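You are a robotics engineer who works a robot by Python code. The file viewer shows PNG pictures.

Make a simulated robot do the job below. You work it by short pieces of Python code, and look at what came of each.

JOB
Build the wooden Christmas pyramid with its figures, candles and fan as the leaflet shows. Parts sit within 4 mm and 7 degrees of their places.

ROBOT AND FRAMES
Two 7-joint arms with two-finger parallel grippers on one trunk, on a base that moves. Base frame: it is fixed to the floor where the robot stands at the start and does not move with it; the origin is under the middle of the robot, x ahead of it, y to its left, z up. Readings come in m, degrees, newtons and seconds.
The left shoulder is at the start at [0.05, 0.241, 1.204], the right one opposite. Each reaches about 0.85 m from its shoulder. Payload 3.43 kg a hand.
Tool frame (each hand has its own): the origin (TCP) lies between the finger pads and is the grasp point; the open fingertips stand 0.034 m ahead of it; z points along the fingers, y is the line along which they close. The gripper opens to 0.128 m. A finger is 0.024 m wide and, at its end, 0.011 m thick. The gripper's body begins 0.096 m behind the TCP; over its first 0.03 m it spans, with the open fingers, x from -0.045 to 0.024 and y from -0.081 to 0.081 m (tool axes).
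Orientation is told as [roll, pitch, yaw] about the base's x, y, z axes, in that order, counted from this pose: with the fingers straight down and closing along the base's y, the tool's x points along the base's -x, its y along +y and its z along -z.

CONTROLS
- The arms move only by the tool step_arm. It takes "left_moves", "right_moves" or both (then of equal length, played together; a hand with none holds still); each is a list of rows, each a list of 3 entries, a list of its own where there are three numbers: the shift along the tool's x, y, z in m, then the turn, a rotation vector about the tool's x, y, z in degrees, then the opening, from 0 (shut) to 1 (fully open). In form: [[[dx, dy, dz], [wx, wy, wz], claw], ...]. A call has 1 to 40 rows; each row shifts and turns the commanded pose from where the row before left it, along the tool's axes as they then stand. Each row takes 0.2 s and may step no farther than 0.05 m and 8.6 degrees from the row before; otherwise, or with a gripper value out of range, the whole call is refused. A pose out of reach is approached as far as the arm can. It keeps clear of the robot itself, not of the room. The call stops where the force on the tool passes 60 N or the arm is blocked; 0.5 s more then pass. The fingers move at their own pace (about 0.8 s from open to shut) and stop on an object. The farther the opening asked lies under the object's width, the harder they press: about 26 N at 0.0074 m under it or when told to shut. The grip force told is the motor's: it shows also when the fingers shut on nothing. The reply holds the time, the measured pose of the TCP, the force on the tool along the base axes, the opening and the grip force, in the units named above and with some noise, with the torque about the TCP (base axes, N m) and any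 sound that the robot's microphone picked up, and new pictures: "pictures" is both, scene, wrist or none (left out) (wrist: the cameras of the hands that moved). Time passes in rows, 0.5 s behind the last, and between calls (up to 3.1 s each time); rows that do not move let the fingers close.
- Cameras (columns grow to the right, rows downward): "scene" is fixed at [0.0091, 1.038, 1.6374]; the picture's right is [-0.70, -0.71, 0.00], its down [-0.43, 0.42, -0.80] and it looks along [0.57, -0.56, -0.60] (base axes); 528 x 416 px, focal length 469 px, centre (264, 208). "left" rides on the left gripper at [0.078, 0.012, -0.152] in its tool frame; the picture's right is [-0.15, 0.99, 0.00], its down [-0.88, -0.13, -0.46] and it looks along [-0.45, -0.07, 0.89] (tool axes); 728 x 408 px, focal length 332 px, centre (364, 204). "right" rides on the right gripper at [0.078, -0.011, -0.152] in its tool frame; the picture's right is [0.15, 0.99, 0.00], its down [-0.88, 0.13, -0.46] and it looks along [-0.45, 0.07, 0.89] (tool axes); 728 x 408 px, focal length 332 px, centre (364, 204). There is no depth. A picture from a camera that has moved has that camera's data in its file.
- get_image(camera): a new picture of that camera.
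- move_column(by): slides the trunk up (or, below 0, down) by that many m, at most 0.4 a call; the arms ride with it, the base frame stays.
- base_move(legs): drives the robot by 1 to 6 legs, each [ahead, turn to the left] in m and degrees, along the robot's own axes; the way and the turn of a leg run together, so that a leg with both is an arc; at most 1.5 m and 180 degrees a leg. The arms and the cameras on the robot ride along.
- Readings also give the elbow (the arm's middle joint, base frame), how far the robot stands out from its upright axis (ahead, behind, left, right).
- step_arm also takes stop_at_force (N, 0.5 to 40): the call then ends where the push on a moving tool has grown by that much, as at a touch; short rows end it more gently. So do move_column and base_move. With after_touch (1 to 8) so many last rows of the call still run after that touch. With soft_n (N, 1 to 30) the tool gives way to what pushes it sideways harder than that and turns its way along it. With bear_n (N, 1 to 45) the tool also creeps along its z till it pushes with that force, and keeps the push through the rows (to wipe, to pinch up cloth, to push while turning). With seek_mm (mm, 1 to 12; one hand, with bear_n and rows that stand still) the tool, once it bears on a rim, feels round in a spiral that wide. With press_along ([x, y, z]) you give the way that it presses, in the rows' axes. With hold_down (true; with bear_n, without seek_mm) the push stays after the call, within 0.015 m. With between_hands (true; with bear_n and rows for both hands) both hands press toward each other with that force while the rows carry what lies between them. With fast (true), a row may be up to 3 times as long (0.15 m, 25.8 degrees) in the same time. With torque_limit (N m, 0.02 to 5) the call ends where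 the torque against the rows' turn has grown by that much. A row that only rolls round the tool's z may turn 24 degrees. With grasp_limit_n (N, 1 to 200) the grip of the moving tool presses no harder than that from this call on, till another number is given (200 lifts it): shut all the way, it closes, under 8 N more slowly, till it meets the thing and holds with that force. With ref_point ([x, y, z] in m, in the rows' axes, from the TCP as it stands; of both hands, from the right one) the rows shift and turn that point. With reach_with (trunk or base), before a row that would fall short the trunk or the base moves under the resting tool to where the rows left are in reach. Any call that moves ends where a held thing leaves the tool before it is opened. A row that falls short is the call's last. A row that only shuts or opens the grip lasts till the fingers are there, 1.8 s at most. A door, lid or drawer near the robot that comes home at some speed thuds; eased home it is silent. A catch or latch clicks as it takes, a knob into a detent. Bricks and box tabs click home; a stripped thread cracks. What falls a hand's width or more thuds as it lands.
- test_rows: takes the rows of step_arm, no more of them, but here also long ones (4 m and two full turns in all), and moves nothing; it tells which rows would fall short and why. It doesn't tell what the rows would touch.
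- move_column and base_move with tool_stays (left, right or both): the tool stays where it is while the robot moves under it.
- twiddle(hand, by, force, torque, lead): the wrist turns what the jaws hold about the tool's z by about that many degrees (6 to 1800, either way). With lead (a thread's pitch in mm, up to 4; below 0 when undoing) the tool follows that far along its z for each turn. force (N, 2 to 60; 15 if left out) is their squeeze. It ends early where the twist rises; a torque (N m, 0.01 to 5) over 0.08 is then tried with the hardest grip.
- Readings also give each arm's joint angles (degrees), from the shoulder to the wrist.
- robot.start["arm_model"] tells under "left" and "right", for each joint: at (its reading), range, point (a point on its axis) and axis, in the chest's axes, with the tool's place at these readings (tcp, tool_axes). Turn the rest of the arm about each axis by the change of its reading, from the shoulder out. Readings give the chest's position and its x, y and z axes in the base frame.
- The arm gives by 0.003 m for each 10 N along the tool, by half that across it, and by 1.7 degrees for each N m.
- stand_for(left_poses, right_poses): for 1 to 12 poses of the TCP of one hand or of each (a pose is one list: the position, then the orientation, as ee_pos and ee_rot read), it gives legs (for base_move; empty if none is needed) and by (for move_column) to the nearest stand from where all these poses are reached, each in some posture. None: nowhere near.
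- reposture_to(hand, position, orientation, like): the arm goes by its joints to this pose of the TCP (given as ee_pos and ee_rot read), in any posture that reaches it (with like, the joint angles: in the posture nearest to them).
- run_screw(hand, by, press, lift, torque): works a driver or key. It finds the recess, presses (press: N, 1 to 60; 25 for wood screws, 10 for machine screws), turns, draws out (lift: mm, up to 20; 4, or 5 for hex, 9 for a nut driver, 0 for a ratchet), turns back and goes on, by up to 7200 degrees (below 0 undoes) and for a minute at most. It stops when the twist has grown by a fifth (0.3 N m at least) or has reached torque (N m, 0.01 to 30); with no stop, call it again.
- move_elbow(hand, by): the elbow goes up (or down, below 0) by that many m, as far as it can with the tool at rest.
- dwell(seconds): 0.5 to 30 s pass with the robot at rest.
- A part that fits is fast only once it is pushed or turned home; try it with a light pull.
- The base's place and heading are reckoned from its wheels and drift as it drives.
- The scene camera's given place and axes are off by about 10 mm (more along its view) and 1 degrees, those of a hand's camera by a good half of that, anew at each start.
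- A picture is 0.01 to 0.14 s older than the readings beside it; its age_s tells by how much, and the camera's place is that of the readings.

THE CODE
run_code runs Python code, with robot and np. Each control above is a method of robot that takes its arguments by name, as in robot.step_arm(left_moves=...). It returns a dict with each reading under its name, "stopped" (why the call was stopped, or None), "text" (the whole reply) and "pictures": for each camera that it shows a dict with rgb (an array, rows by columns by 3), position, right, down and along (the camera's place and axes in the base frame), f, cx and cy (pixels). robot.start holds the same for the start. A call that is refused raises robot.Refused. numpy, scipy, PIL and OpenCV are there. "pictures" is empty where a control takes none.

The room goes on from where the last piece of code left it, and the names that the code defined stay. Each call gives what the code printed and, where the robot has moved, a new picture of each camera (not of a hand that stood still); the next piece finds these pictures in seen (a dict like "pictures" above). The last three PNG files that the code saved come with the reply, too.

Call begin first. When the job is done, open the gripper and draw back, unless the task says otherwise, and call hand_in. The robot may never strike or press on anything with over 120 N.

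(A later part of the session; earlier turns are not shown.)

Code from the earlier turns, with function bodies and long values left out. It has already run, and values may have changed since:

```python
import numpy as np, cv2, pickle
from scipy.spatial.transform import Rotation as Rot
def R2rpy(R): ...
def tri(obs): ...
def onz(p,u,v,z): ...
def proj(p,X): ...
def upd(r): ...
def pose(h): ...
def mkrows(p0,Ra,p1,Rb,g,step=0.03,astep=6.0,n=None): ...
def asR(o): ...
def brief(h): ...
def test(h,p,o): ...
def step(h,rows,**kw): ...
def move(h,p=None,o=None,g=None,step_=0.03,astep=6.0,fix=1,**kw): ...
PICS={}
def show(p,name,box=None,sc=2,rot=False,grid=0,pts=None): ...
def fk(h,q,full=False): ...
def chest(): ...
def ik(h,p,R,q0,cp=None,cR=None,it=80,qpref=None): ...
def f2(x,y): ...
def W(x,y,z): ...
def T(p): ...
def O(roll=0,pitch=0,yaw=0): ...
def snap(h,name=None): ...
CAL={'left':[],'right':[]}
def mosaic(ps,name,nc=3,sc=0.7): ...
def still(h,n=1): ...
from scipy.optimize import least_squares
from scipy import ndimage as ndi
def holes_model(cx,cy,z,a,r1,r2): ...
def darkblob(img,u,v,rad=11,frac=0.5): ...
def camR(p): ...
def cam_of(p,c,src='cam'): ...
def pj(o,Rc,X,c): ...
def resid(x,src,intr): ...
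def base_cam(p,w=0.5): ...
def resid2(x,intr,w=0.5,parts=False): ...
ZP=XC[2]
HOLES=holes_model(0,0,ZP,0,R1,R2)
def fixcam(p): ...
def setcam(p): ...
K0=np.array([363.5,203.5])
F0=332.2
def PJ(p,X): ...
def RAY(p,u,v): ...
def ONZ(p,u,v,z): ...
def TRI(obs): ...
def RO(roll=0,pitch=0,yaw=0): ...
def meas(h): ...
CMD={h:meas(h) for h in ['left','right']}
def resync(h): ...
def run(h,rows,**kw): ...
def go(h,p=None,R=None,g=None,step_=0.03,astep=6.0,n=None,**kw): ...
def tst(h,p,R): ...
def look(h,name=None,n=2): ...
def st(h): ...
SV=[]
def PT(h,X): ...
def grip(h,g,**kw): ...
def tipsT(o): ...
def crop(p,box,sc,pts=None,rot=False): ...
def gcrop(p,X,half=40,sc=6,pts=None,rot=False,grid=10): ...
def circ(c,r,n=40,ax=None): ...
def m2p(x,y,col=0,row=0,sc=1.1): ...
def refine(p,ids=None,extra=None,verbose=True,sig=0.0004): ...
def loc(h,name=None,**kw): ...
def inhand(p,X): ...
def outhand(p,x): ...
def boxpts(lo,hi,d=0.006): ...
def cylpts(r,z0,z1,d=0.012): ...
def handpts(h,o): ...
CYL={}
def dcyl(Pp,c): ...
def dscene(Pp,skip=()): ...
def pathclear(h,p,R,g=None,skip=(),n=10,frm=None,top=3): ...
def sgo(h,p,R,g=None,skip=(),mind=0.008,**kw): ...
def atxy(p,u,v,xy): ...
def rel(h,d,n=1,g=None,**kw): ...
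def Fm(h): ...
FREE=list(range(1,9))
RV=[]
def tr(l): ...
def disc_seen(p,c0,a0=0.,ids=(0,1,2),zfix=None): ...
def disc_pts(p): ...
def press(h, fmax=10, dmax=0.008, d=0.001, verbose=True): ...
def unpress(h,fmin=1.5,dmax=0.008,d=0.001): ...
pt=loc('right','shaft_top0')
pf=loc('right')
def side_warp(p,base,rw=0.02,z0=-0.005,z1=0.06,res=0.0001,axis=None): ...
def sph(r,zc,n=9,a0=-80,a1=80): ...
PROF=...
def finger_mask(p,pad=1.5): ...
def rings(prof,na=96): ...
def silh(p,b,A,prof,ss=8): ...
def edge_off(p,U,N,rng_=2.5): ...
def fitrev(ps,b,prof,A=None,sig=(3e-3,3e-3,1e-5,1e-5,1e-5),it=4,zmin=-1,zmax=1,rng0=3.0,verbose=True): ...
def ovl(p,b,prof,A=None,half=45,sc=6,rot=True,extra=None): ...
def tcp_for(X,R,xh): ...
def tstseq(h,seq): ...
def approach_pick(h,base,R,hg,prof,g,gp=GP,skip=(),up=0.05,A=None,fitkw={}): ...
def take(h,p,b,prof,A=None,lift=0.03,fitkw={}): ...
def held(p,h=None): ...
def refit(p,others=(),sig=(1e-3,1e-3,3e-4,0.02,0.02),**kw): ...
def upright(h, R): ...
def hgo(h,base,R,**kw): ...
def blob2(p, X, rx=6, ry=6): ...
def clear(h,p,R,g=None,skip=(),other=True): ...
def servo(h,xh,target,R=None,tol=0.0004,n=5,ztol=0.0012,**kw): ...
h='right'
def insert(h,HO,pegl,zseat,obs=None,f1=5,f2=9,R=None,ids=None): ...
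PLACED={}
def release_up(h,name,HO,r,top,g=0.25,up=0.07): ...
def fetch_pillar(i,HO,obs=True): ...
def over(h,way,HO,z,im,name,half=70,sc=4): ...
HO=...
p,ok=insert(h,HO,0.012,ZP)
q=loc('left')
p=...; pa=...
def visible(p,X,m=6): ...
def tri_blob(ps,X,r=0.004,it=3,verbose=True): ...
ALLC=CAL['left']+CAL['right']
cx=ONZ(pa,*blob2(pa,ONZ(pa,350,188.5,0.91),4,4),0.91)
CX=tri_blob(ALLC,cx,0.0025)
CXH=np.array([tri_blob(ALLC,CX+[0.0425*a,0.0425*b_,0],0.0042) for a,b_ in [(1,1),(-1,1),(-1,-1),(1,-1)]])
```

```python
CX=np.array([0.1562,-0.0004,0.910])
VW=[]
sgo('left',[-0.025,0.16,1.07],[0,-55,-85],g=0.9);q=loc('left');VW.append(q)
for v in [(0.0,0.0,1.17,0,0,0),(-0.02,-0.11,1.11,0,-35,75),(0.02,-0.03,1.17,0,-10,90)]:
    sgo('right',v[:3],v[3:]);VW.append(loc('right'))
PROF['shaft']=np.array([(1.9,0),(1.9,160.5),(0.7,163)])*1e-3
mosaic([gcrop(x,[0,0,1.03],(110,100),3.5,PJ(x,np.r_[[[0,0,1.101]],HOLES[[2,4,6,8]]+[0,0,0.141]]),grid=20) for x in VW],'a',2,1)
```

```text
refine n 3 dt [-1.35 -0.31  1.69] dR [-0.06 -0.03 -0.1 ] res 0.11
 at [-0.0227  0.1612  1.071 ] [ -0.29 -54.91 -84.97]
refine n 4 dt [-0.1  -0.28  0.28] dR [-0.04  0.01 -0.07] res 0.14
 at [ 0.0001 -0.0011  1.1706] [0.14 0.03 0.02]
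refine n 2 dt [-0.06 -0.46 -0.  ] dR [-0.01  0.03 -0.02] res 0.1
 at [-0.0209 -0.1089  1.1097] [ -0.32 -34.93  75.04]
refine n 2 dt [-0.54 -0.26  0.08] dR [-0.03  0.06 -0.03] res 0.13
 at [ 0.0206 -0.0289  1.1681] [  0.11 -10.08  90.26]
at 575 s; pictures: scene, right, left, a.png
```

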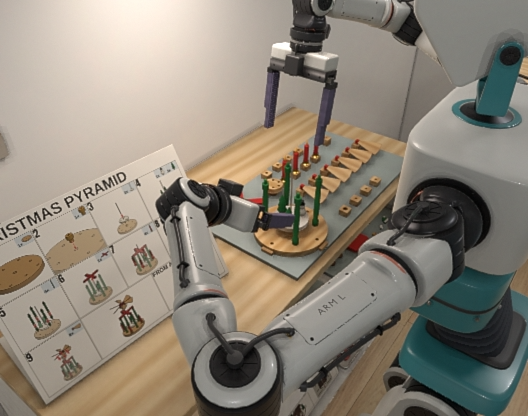

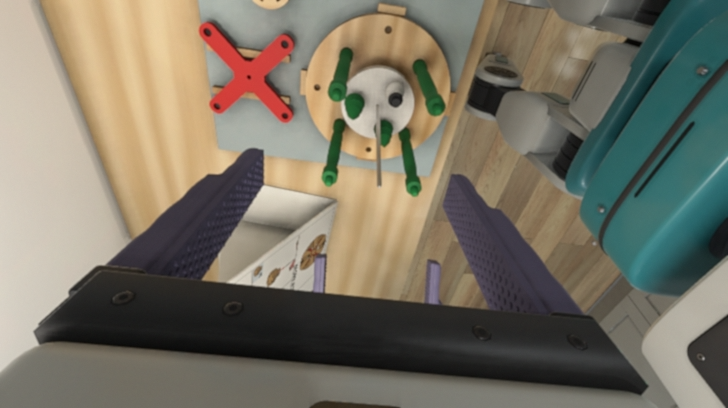

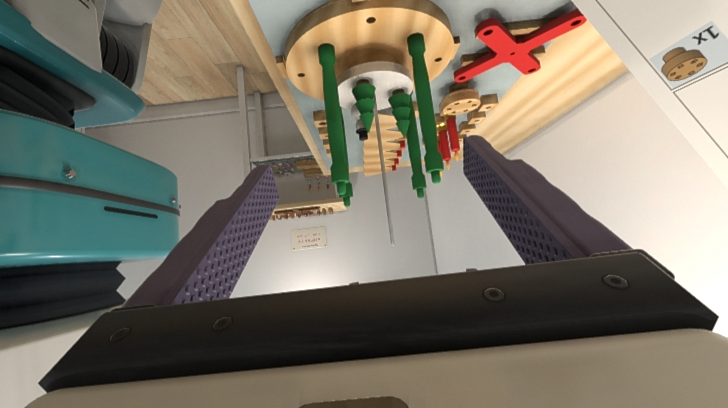

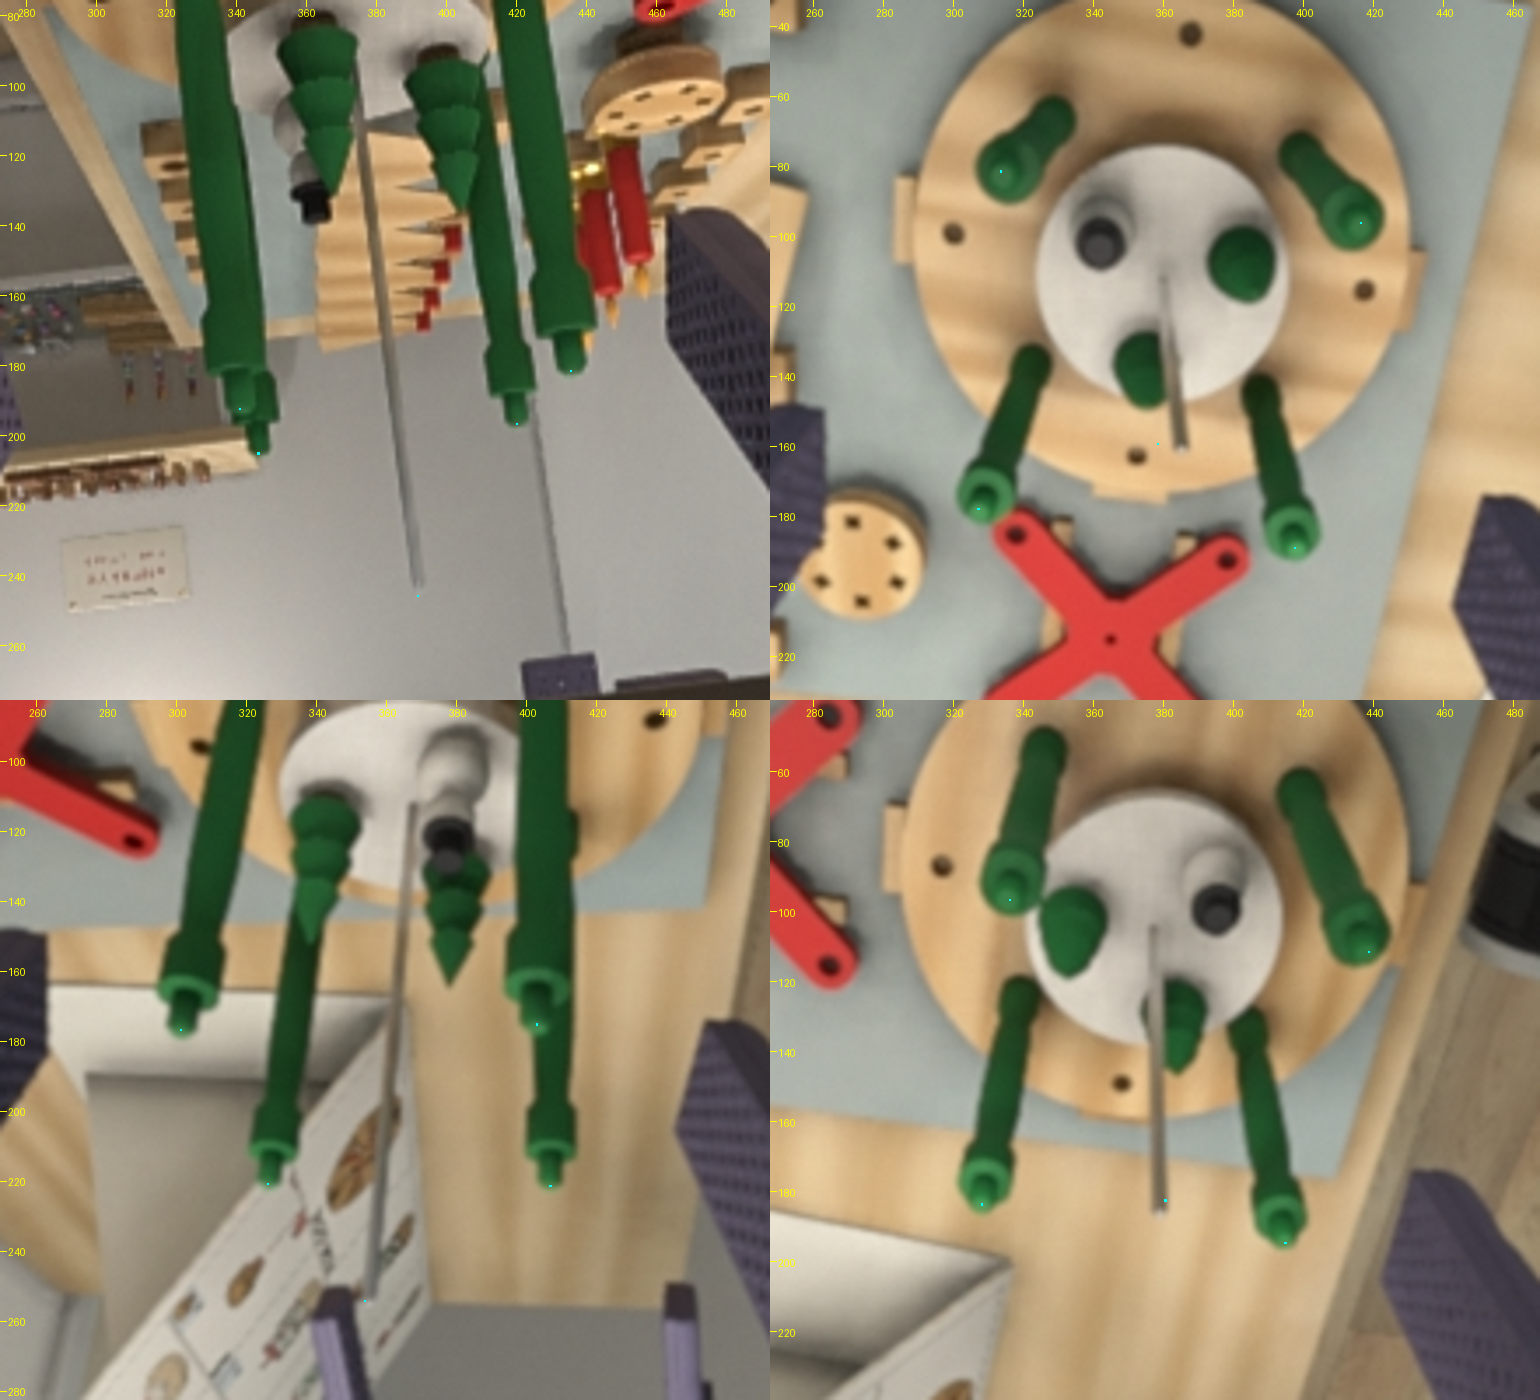

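```python
def tiltA(ax,ay): return Rot.from_rotvec(np.radians([-ay,ax,0])).as_matrix()
PROF['shaft']=np.array([(1.9,0),(1.9,158.5),(0.8,160.5)])*1e-3
bs,As=fitrev(VW,[0,0.0012,0.938],PROF['shaft'],tiltA(0.2,1.6),sig=(1e-3,1e-3,2e-3,0.02,0.02),zmin=0.03,rng0=1.8)
STOP=bs+As@[0,0,0.1605];print(STOP)
PT_={}
for k in (2,4,6,8):
    b_,A_=fitrev(VW,HOLES[k],PROF['pil'],sig=(2e-4,2e-4,1e-3,0.01,0.01),rng0=1.5);PT_[k]=b_+A_@[0,0,0.141];print(k,((PT_[k]-HOLES[k]-[0,0,0.141])*1e3).round(2))
mosaic([gcrop(x,STOP-[0,0,0.02],40,5,silh(x,bs,As,PROF['shaft'])[1][::3]) for x in VW],'a',4,1)
good=[x for x in list(PLACED.values())+VW+[pa,pf,pt,p] ]
LM=[]
for X,r_ in [([-0.0682,-0.1408,0.908],0.0057),([-0.068,-0.196,0.908],0.003),([-0.0684,-0.2514,0.908],0.003),([-0.068,-0.3066,0.908],0.003)]:
    LM.append((tri_blob([x for x in good if x is not pf and x is not pt],X,r_*0.8),r_))
```

```text
fit [0.     0.0006 0.9383] tilt [0.01 1.57] n [194, 81, 171, 103] med 0.17 grow [-0.05 -0.08 -0.07  0.17]
[0.0001 0.005  1.0987]
fit [0.0427 0.043  0.9084] tilt [0.04 0.07] n [291, 119, 175, 146] med 0.12 grow [ 0.22 -0.16 -0.21 -0.16]
2 [0.17 0.52 0.38]
fit [-0.0426  0.0423  0.9084] tilt [ 0.13 -0.05] n [227, 95, 133, 141] med 0.11 grow [ 0.29 -0.07 -0.11 -0.16]
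4 [ 0.36 -0.51  0.48]
fit [-0.0424 -0.0424  0.9083] tilt [0.08 0.15] n [121, 95, 173, 138] med 0.12 grow [ 0.1  -0.02 -0.13 -0.04]
6 [0.49 0.66 0.36]
fit [ 0.0429 -0.0426  0.9084] tilt [0.05 0.12] n [181, 124, 229, 125] med 0.1 grow [ 0.11 -0.18 -0.15 -0.05]
8 [0.32 0.34 0.39]
[-0.0686 -0.1407  0.9099] 4 0.3
[-0.0689 -0.1964  0.9076] 4 0.4
[-0.069  -0.2519  0.9072] 4 0.46
[-0.0688 -0.3075  0.9067] 4 0.47
at 575 s; pictures: a.png
```

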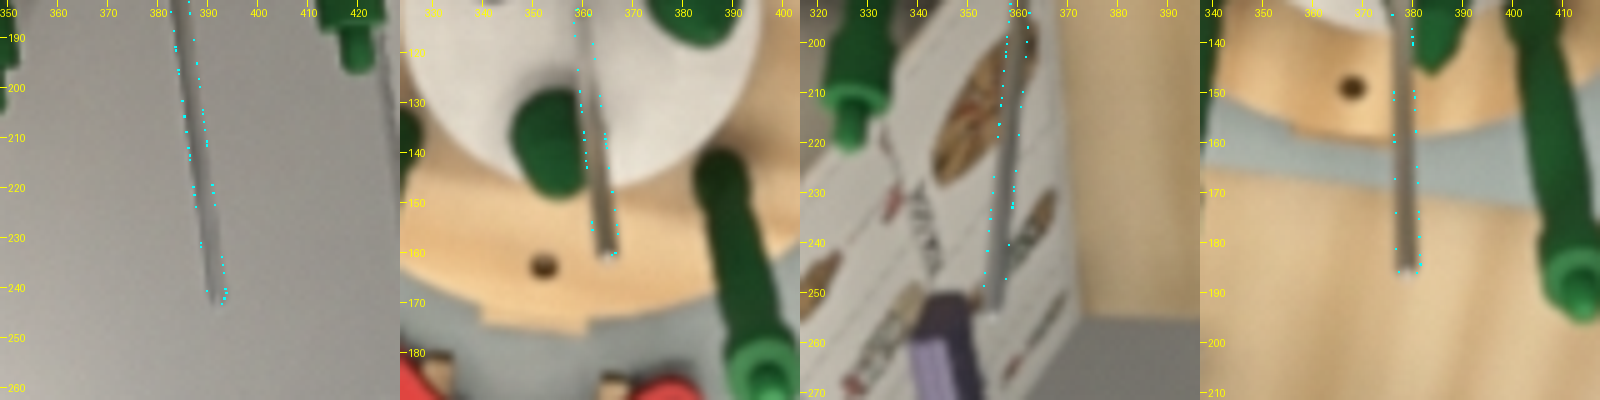

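```python
CYL['shaft']=(0,0.004,0.005,0.9,1.10)
def refine2(p,pil=(2,4,6,8),verbose=True,zmax=1,ids=None):
    X=[];U=[]
    for Xk,r_ in [(HOLES[k],0.0038) for k in (FREE if ids is None else ids)]+LM:
        if not visible(p,Xk,4): continue
        uv=PJ(p,Xk);rp=r_*F0/np.linalg.norm(Xk-p['o']);b=darkblob(p['rgb'],*uv,rad=int(rp*1.3+3.5))
        if b is None: continue
        ar=cv2.contourArea(PJ(p,circ(Xk,r_)).astype(np.float32))
        if np.hypot(b[0]-uv[0],b[1]-uv[1])<3 and 0.7<b[2]/ar<1.4: X.append(Xk);U.append(b[:2])
    X=np.array(X).reshape(-1,3);U=np.array(U).reshape(-1,2)
    if 'tT0' not in p: p['tT0'],p['RT0']=p['tT'].copy(),p['RT'].copy()
    x=np.r_[p['tT']-p['tT0'],Rot.from_matrix(p['RT']@p['RT0'].T).as_rotvec(),0]
    for it in range(2):
        E=[]
        for k in pil:
            b0=HOLES[k]+[0,0,0.0004];uv=PJ(p,b0+[[0,0,0],[0,0,0.14]])
            if np.abs(uv-K0).max()>700: continue
            L,U2,N=silh(p,b0,np.eye(3),PROF['pil'],ss=6);off,ok=edge_off(p,U2,N,2.0 if it==0 else 1.25);ok&=L[:,2]<zmax
            ui=np.round(U2-N*2).astype(int).clip([0,0],[727,407]);c=p['rgb'][ui[:,1],ui[:,0]].astype(float);ok&=(c[:,1]>c[:,0]*1.15)&(c[:,1]>c[:,2]*1.1)
            E.append((b0+L[ok],U2[ok]+off[ok,None]*N[ok],N[ok]))
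        EX,EU,EN=[np.concatenate([e[i] for e in E]) if E else np.zeros((0,3 if i==0 else 2)) for i in range(3)]
        def res(x):
            p['tT']=p['tT0']+x[:3];p['RT']=Rot.from_rotvec(x[3:6]).as_matrix()@p['RT0'];setcam(p)
            return np.r_[((PJ(p,X)-U)/0.15).ravel(),(((PJ(p,EX)-EU)*EN).sum(1)+x[6])/0.6,x[:3]/0.0007,x[3:6]/np.radians(0.08),x[6]/0.2]
        f=least_squares(res,x,loss='soft_l1',f_scale=0.7,x_scale=np.r_[[1e-3]*6,0.3]);x=f.x;e=res(x)
    if verbose: print('refine2 n',len(X),len(EX),'dt',(x[:3]*1e3).round(2),'dR',np.degrees(x[3:6]).round(2),'res',(np.abs(e[:2*len(X)]).max()*0.15).round(2) if len(X) else '-',np.median(np.abs(e[2*len(X):-7])*0.6).round(2) if len(EX) else '-')
    return len(X)+(len(EX)>40)
def loc(h,name=None,verbose=True,ids=None,**kw):
    p=look(h,name);refine(p,ids=ids,verbose=False);n=refine2(p,verbose=verbose,ids=ids,**kw)
    if n>=1: CMD[h]=(p['tT'].copy(),p['RT'].copy())
    print(' at',p['tT'],R2rpy(p['RT']).round(2));return p
for x in VW: refine2(x)
bs,As=fitrev(VW,bs,PROF['shaft'],As,sig=(1e-3,1e-3,2e-3,0.02,0.02),zmin=0.03,rng0=1.5);STOP=bs+As@[0,0,0.1605];print(STOP)
h='right';R=RO(0,0,90)
sgo(h,[0.15,-0.005,1.14],R,g=0.55);sgo(h,[CX[0],CX[1],0.975],R,step_=0.02);p=loc(h)
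def cross_pts(c,A): return np.array([c]+[c+A@[0.0427*a,0.0427*b_,0] for a,b_ in [(1,1),(-1,1),(-1,-1),(1,-1)]])
def cross_fit(p,c,A,free=(1,1,0,0,0,1)):
    Xs=cross_pts(c,A);obs=[]
    for i,X in enumerate(Xs):
        if not visible(p,X,5): continue
        r_=0.0024 if i==0 else 0.004;rp=r_*F0/np.linalg.norm(X-p['o']);u,v=PJ(p,X)
        # hole = not red
        n_=int(rp*1.5+3);u0,v0=int(round(u)),int(round(v));w=p['rgb'][v0-n_:v0+n_+1,u0-n_:u0+n_+1].astype(float);red=ndi.zoom(w[...,0]-w[...,1],(8*n_+1)/(2*n_+1),order=3)
        lab,nn=ndi.label(red<0.62*np.percentile(red,80));best=None
        for k in range(1,nn+1):
            m=lab==k
            if m[0].any() or m[-1].any() or m[:,0].any() or m[:,-1].any() or m.sum()<16*1.2*rp*rp: continue
            cy,cx=ndi.center_of_mass(ndi.binary_fill_holes(m));best=(u0-n_+cx/4,v0-n_+cy/4)
        if best: obs.append((i,best))
    sig=np.array([3e-3,3e-3,2e-3,0.02,0.02,0.05])*np.where(np.array(free)>0,free,1e-3)
    def ap(x): return c+x[:3],Rot.from_rotvec(x[3:]).as_matrix()@A
    def res(x):
        Y=cross_pts(*ap(x));return np.r_[np.concatenate([(PJ(p,Y[i])-u)/0.15 for i,u in obs]),x/sig]
    f=least_squares(res,np.zeros(6),x_scale=sig);c2,A2=ap(f.x);print('cross',c2,Rot.from_matrix(A2).as_euler('xyz',degrees=True).round(2),[i for i,_ in obs],(np.abs(f.fun[:-6]).max()*0.15).round(2))
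    return c2,A2
c,A=cross_fit(p,CX,np.eye(3))
mosaic([gcrop(p,CX,(120,90),4,PJ(p,cross_pts(c,A)))],'a',1,1)
```

```text
refine2 n 3 520 dt [-1.87 -0.08  1.53] dR [-0.12 -0.17 -0.08] res 0.08 0.12
refine2 n 7 273 dt [-2.09 -0.96  0.3 ] dR [ 0.1  -0.41 -0.02] res 0.39 0.22
refine2 n 2 501 dt [-0.56 -1.07 -0.11] dR [ 0.13 -0.01 -0.16] res 0.27 0.1
refine2 n 3 332 dt [-1.2  -1.08  0.98] dR [ 0.09 -0.05 -0.19] res 0.21 0.15
fit [-0.0001  0.0003  0.9384] tilt [-0.06  1.52] n [195, 73, 185, 117] med 0.14 grow [-0.01  0.1  -0.08  0.  ]
[-0.0002  0.0046  1.0989]
refine2 n 2 779 dt [-0.23 -1.41 -0.86] dR [ 0.08  0.02 -0.03] res 0.29 0.29
 at [ 0.156  -0.0028  0.9757] [ 0.18 -0.22 90.  ]
cross [ 0.1556 -0.0016  0.91  ] [-0.   -0.   -0.11] [0, 2, 3, 4] 0.61
at 580 s; pictures: scene, right, a.png
```

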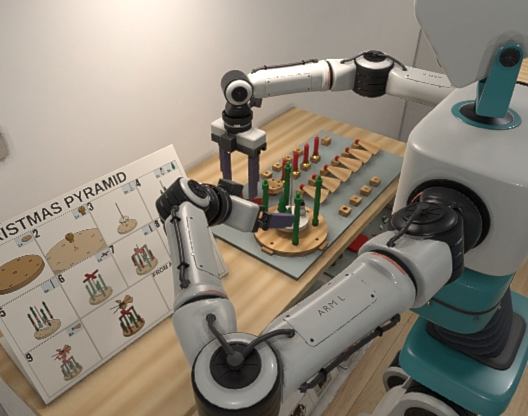

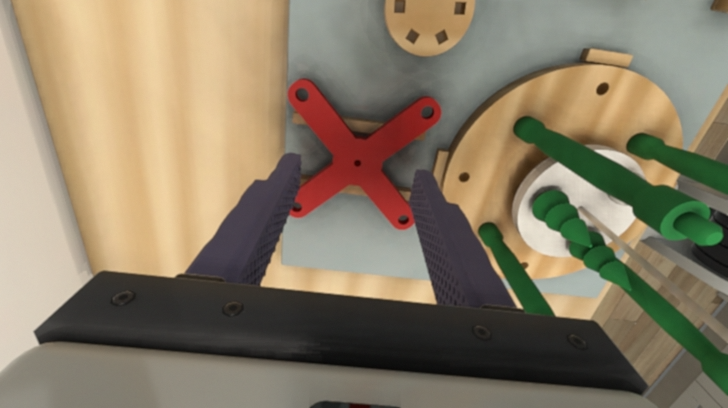

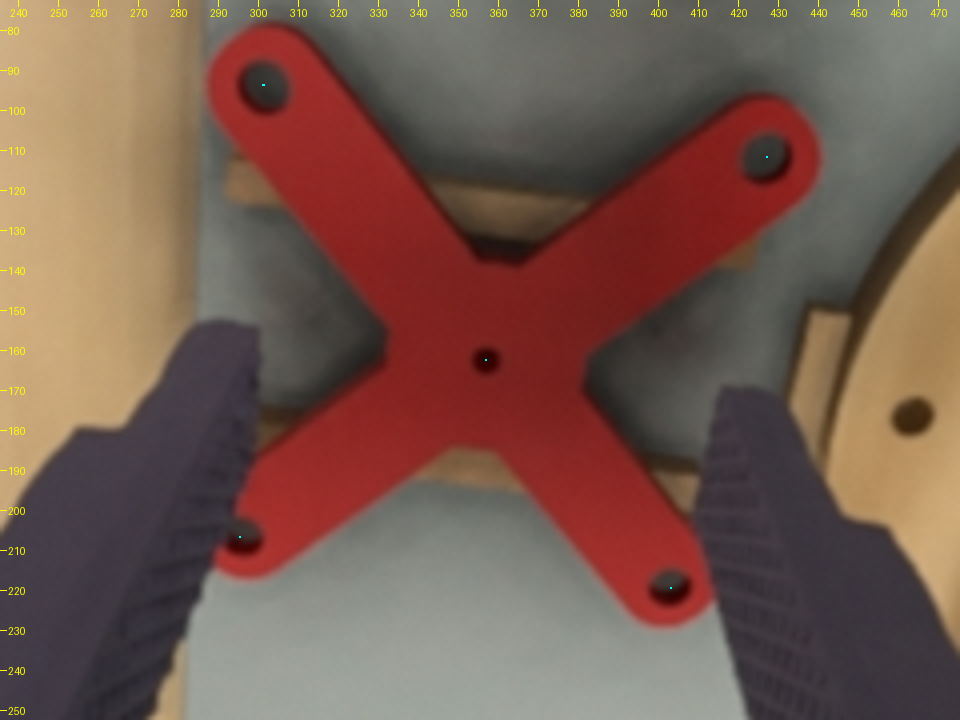

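```python
go(h,[c[0],c[1],0.946],R,step_=0.01);p=loc(h);c,A=cross_fit(p,c,A)
go(h,[c[0],c[1],0.932],R,step_=0.003,stop_at_force=4);p=loc(h);c,A=cross_fit(p,c,A);print(inhand(p,c));st(h)
e=c-p['tT'];e[2]=0
if np.linalg.norm(e)>0.0007: rel(h,e*0.8);p=loc(h);c,A=cross_fit(p,c,A);print(inhand(p,c))
grip(h,0.44);grip(h,0.0);st(h);p1=loc(h);c,A=cross_fit(p1,c,A);print(inhand(p1,c))
CH=inhand(p1,c);CA=p1['RT'].T@A
rel(h,[0,0,0.004],3);st(h);rel(h,[0,0,0.025],5);st(h);p2=loc(h)
c,A=cross_fit(p2,outhand(p2,CH),p2['RT']@CA,free=(1,1,0.1,0.2,0.2,1));print(inhand(p2,c))
mosaic([gcrop(x,outhand(x,CH),(120,90),3.5,PJ(x,cross_pts(outhand(x,CH),x['RT']@CA))) for x in (p1,p2)],'a',2,1)
```

```text
refine2 n 2 355 dt [-0.98 -0.9  -0.94] dR [ 0.02 -0.26 -0.33] res 0.52 0.15
 at [ 0.1562 -0.0014  0.9446] [-0.38  0.2  89.8 ]
cross [ 0.1552 -0.0017  0.91  ] [-0.   -0.   -0.28] [0, 2, 3, 4] 0.92
refine2 n 2 385 dt [ 0.27 -1.24 -2.45] dR [ 0.26  0.42 -0.27] res 0.64 0.19
 at [ 0.1556 -0.0018  0.932 ] [ 0.64 -0.49 89.84]
cross [ 0.1552 -0.0018  0.91  ] [-0.   -0.   -0.36] [2, 3, 4] 1.39
[0.0002 0.0001 0.022 ]
right T [ 0.1547 -0.0012  0.9342] rpy [ 0.2 -0.3 90.1] F [0.3 0.4 0.3] M [ 0.02  0.05 -0.03] open 0.0705 gf 0.1
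right T [ 0.1547 -0.0013  0.9342] rpy [ 0.2 -0.3 90.1] F [-0.6 -0.4 -0.4] M [-0.04 -0.   -0.01] open 0.0509 gf 26.2
refine2 n 2 304 dt [ 0.13 -1.07 -1.73] dR [ 0.06  0.04 -0.21] res 0.44 0.15
 at [ 0.1555 -0.0017  0.9327] [ 0.27 -0.29 89.9 ]
cross [ 0.1553 -0.0019  0.91  ] [-0.   -0.   -0.19] [3, 4] 0.89
[0.0003 0.0001 0.0227]
right T [ 0.1557 -0.0005  0.9364] rpy [ 0.2 -0.3 90.1] F [-0.5 -0.   0.1] M [ 0.01 -0.03  0.03] open 0.0508 gf 25.7
right T [ 0.155  -0.0015  0.9624] rpy [ 0.2 -0.3 90.1] F [ 0.6 -0.2 -1.4] M [ 0.01 -0.01 -0.01] open 0.0508 gf 25.8
refine2 n 2 473 dt [-0.   -0.97 -0.21] dR [ 0.09  0.03 -0.08] res 0.22 0.2
 at [ 0.155  -0.0021  0.9622] [ 0.18 -0.3  90.04]
cross [ 0.1547 -0.0022  0.9384] [ 0.24 -0.23  0.04] [0, 3, 4] 0.76
[0.0002 0.0001 0.0238]
at 588 s; pictures: scene, right, a.png
```

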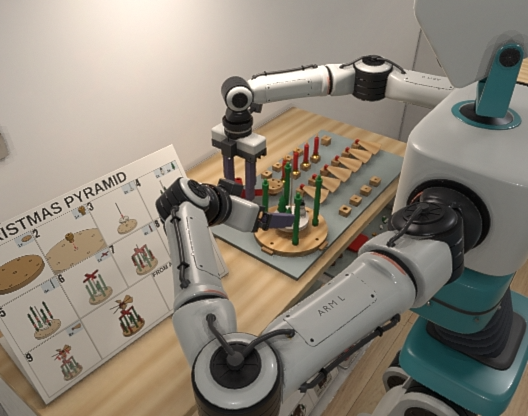

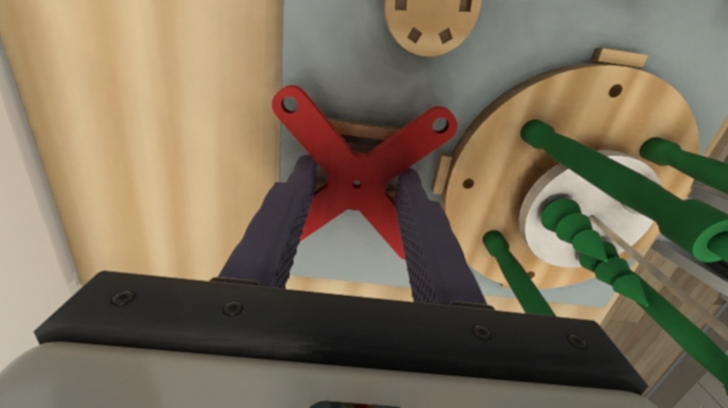

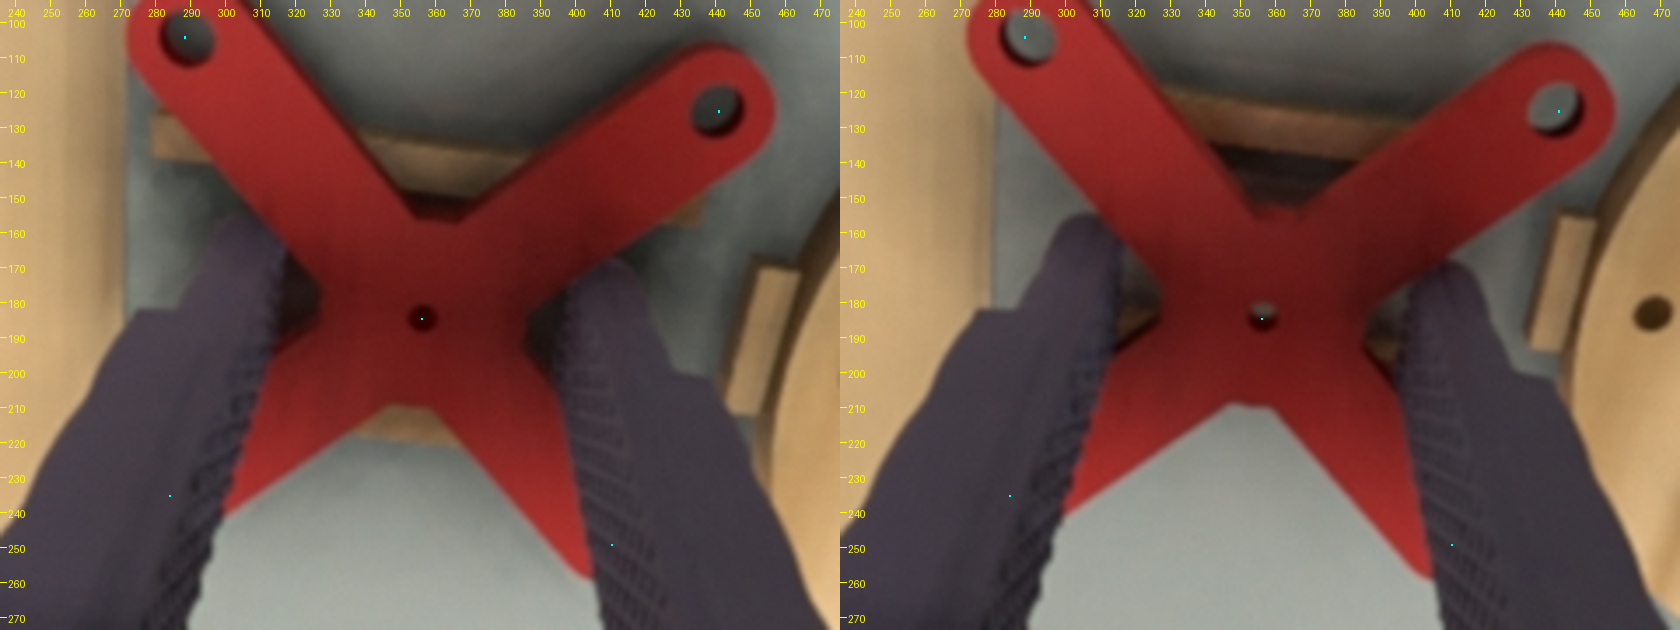

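```python
del CYL['cross']
c,A=cross_fit(p2,outhand(p2,CH),p2['RT']@CA,free=(1,1,2,0.2,0.2,1));CH=inhand(p2,c);CA=p2['RT'].T@A;print(CH,Rot.from_matrix(CA@RO(0,0,90)).as_euler('xyz',degrees=True))
def loc(h,name=None,verbose=True,ids=None,pil=(),**kw):
    p=look(h,name);n=refine2(p,verbose=verbose,ids=ids,pil=pil,**kw)
    if n>=1: CMD[h]=(p['tT'].copy(),p['RT'].copy())
    print(' at',p['tT'],R2rpy(p['RT']).round(2));return p
LM=[(np.r_[X[:2],0.908],r_) for X,r_ in LM]
Rz=lambda a: Rot.from_euler('z',a,degrees=True).as_matrix()
RC=Rz(-90)@CA.T   # tool orientation that holds the cross level and square after a quarter turn
print(R2rpy(RC))
sgo(h,[0.155,-0.002,1.06],RO(0,0,90),step_=0.02);sgo(h,[0.14,-0.01,1.16],RO(0,0,90),step_=0.02);sgo(h,[0.10,-0.01,1.165],RC,step_=0.02)
sgo(h,np.array([STOP[0],STOP[1],1.12])-RC@CH,RC,step_=0.015)
p=loc(h);q=loc('left');c,A=outhand(p,CH),p['RT']@CA;print(c)
def cross_out(c,A):
    o=[]
    for a in (45,135,225,315):
        B=A@Rz(a);o+=[c+B@[r_,s_*0.01,z_] for r_ in np.arange(0.02,0.061,0.01) for s_ in (1,-1) for z_ in (0,-0.008)]
    return np.r_[cross_pts(c,A),o,[c-A@[0,0,0.008]]]
sh=np.array([bs+As@[0,0,z] for z in np.arange(0.0,0.1606,0.0107)])
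mosaic([gcrop(p,(357,150),(110,110),4,PJ(p,np.r_[cross_out(c,A),sh])),gcrop(q,STOP,(73,73),6,PJ(q,np.r_[cross_out(c,A),sh]),rot=True)[:880,:880] if False else cv2.resize(gcrop(q,STOP,(73,73),6,PJ(q,np.r_[cross_out(c,A),sh]),rot=True),(880,880))],'a',2,1)
```

```text
cross [ 0.1547 -0.0018  0.9367] [-0.24 -0.07  0.08] [0, 3, 4] 0.22
[-0.0001  0.0002  0.0255] [ 0.2504  0.5354 -0.0353]
[ 0.2508 -0.5352 -0.0377]
refine2 n 3 0 dt [-0.1   0.74  0.25] dR [0.   0.01 0.03] res 0.22 -
 at [0.0009 0.0054 1.1448] [-0.02 -0.49  0.16]
refine2 n 2 0 dt [-1.6  -0.48  2.03] dR [-0.04 -0.03 -0.08] res 0.14 -
 at [-0.0229  0.1608  1.0709] [ -0.23 -54.84 -84.96]
[0.0012 0.0055 1.1193]
at 598 s; pictures: scene, right, a.png
```

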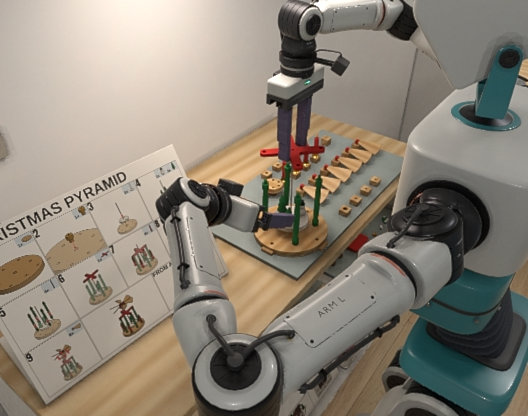

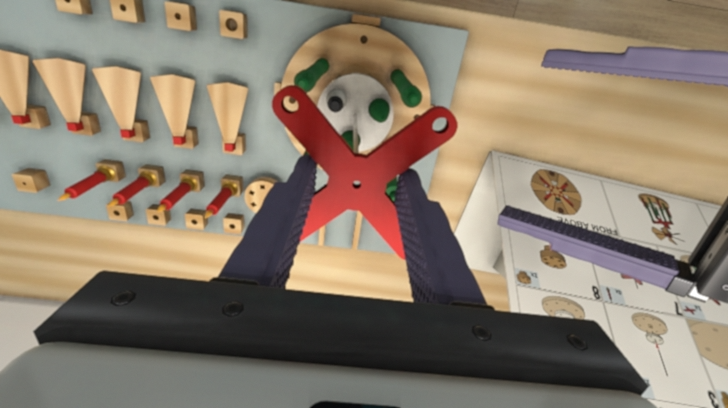

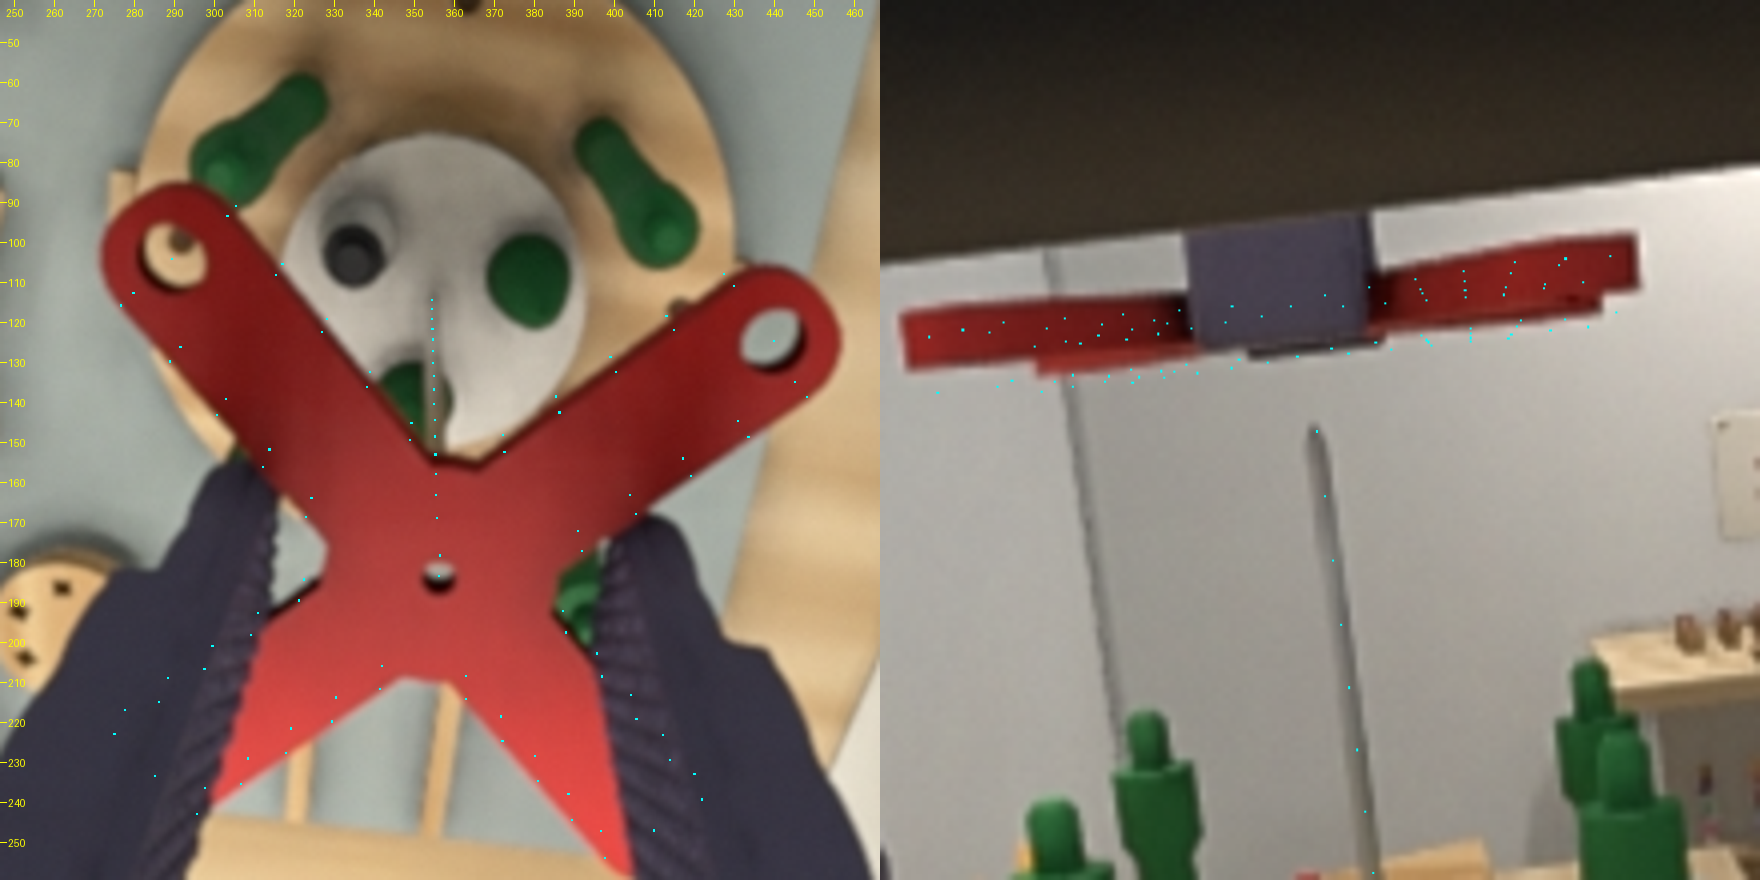

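```python
p=servo(h,CH,[0.0002,0.0046,1.1075],None,verbose=False,tol=0.0004);q=loc('left');c,A=outhand(p,CH),p['RT']@CA
def two(p,q,c,A,name,ctr):
    pts=np.r_[cross_out(c,A),sh]
    mosaic([gcrop(p,(357,150),(110,110),4,PJ(p,pts)),gcrop(q,ctr,(88,88),5,PJ(q,pts),rot=True)],name,2,1)
two(p,q,c,A,'a',STOP-[0,0,0.02])
```

```text
at [0.0009 0.0054 1.1448] [-0.02 -0.5   0.16]
  err mm [ -1.06  -0.98 -11.85]
 at [-0.0001  0.0051  1.1337] [-0.01 -0.48  0.2 ]
  err mm [-0.05 -0.69 -0.71]
 at [-0.0001  0.0051  1.1338] [-0.01 -0.49  0.2 ]
  err mm [-0.07 -0.68 -0.77]
 at [-0.0008  0.0038  1.1324] [ 0.01 -0.47  0.19]
  err mm [0.61 0.6  0.55]
 at [-0.0003  0.0045  1.1334] [-0.   -0.55  0.24]
  err mm [ 0.11 -0.09 -0.4 ]
refine2 n 2 0 dt [-1.62 -0.46  2.06] dR [-0.04 -0.03 -0.08] res 0.14 -
 at [-0.023   0.1608  1.0709] [ -0.23 -54.84 -84.96]
at 603 s; pictures: scene, right, a.png
```

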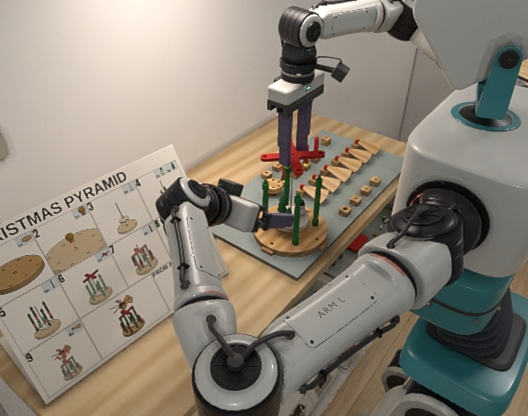

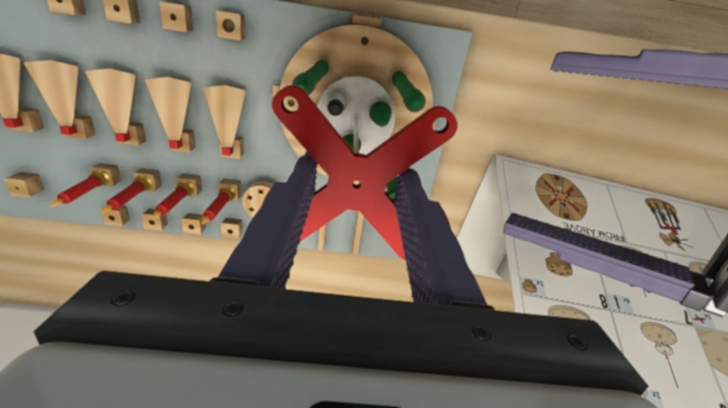

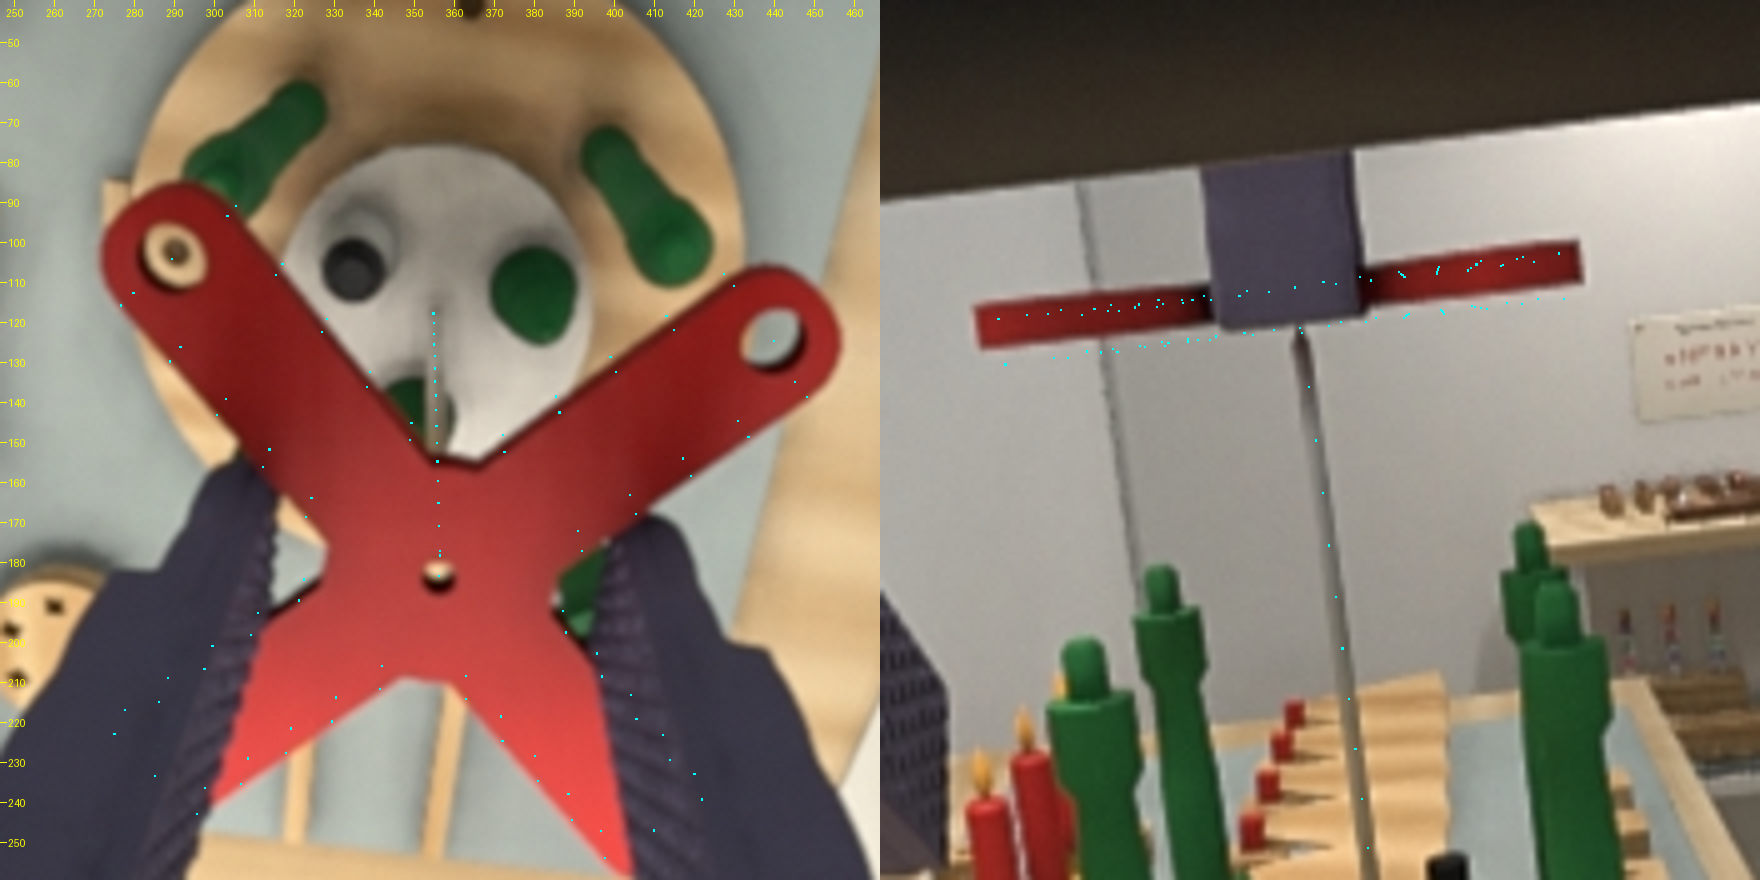

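```python
r=rel(h,[0,-0.0003,-0.018],18,stop_at_force=3);st(h);p=loc(h);q=loc('left');c,A=outhand(p,CH),p['RT']@CA;print(c)
two(p,q,c,A,'b',STOP-[0,0,0.02])
```

```text
right T [-0.0002  0.0046  1.1148] rpy [ 0.1 -0.5  0.2] F [ 0.5 -0.8 -0.6] M [ 0.04 -0.03  0.  ] open 0.0507 gf 25.9
refine2 n 3 0 dt [-0.06 -0.31  0.39] dR [-0.05  0.01 -0.02] res 0.27 -
 at [-0.0003  0.0049  1.1151] [-0.01 -0.45  0.2 ]
refine2 n 2 0 dt [-1.63 -0.48  2.03] dR [-0.04 -0.03 -0.08] res 0.13 -
 at [-0.023   0.1607  1.0709] [ -0.24 -54.84 -84.95]
[0.     0.0051 1.0896]
at 608 s; pictures: scene, right, b.png
```

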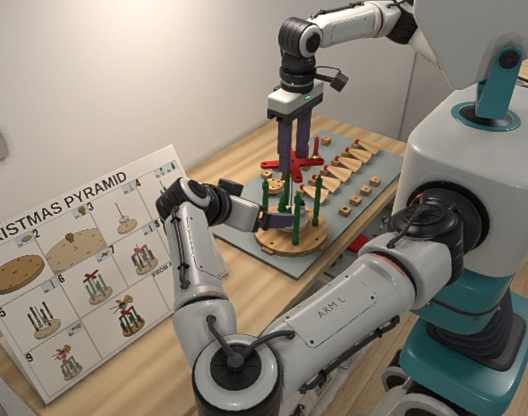

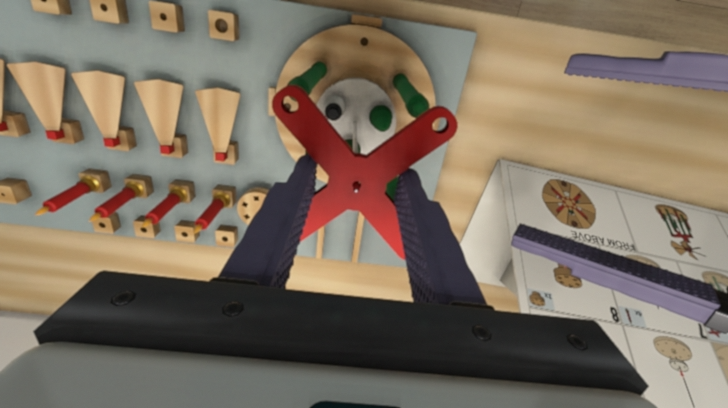

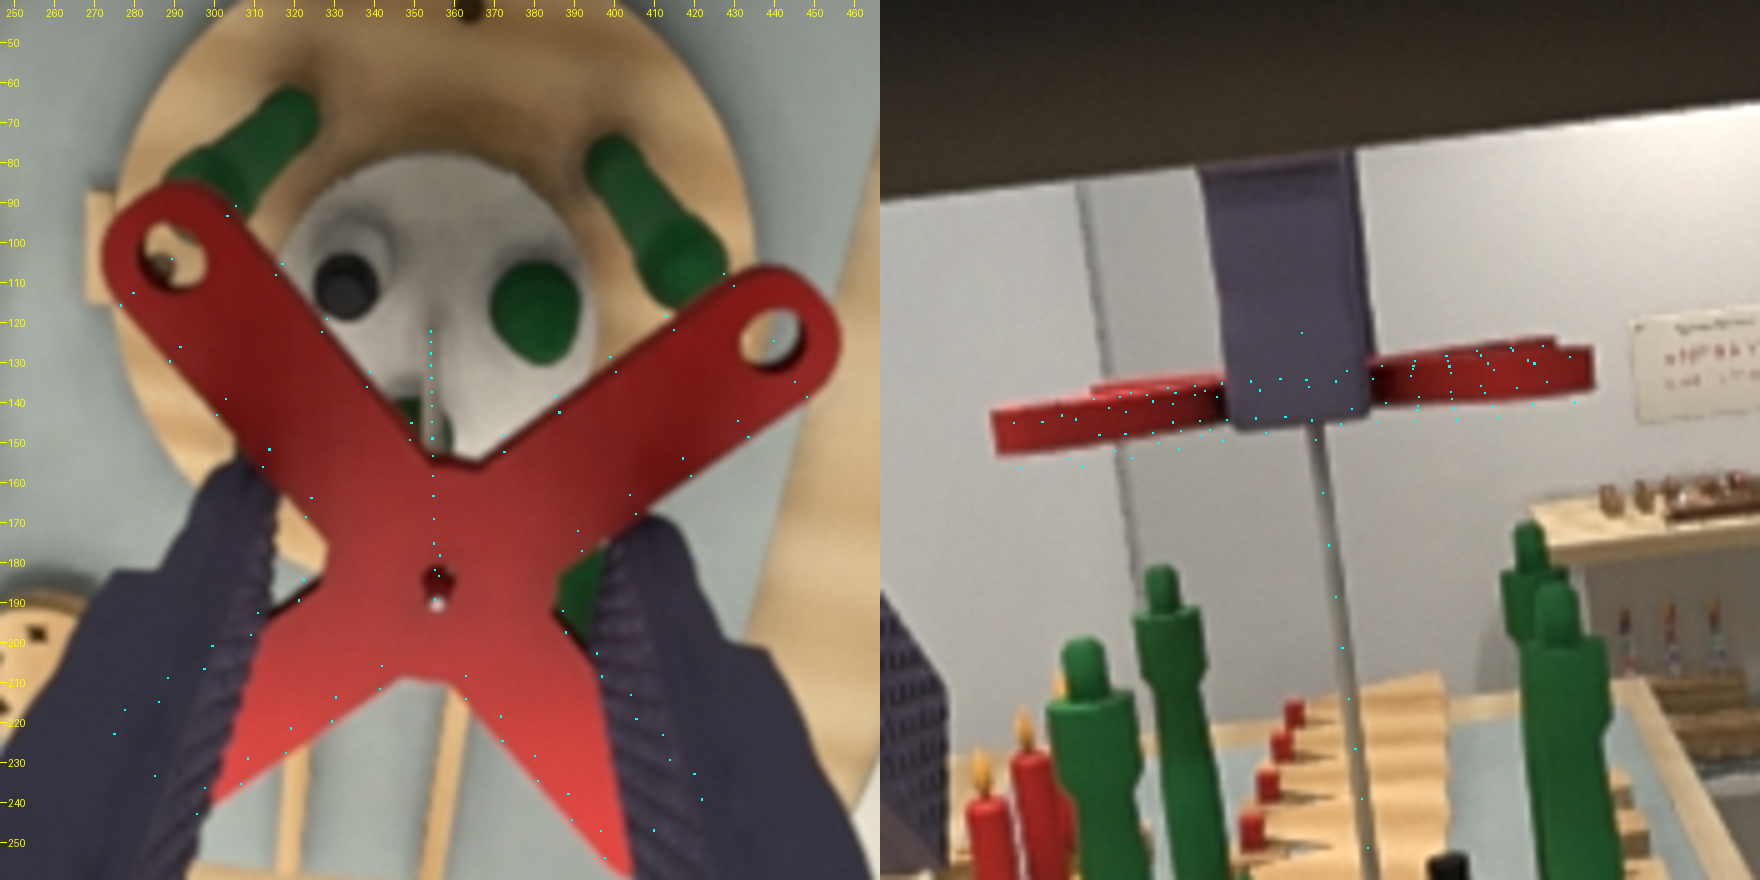

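```python
r=go(h,np.array([0.0002,0.0002,1.066])-CMD[h][1]@CH,step_=0.002,stop_at_force=3);st(h)
p=servo(h,CH,[0.0002,0.0002,1.058],RC,verbose=False,tol=0.0004);q=loc('left');c,A=outhand(p,CH),p['RT']@CA;print(Rot.from_matrix(A).as_euler('xyz',degrees=True))
sh=np.concatenate([np.r_[circ(HOLES[k]+[0,0,0.1304],0.0077,16),[HOLES[k]+[0,0,0.1414]]] for k in (2,4,6,8)])
two(p,q,c,A,'a',[0,0,1.05])
```

```text
right T [-0.0012 -0.0001  1.0918] rpy [ 0.1 -0.5  0.3] F [ 0.5  0.3 -0.6] M [-0.02 -0.02  0.  ] open 0.0507 gf 25.5
 at [-0.0011 -0.0003  1.0923] [ 0.01 -0.5   0.2 ]
  err mm [ 0.92  0.29 -8.8 ]
 at [0.0001 0.0003 1.0829] [-0.01 -0.4   0.22]
  err mm [-0.23 -0.31  0.55]
refine2 n 2 0 dt [-1.64 -0.42  2.03] dR [-0.03 -0.04 -0.09] res 0.14 -
 at [-0.023   0.1608  1.0709] [ -0.23 -54.84 -84.96]
[ -0.1347  -0.2642 -89.7454]
at 613 s; pictures: scene, right, a.png
```

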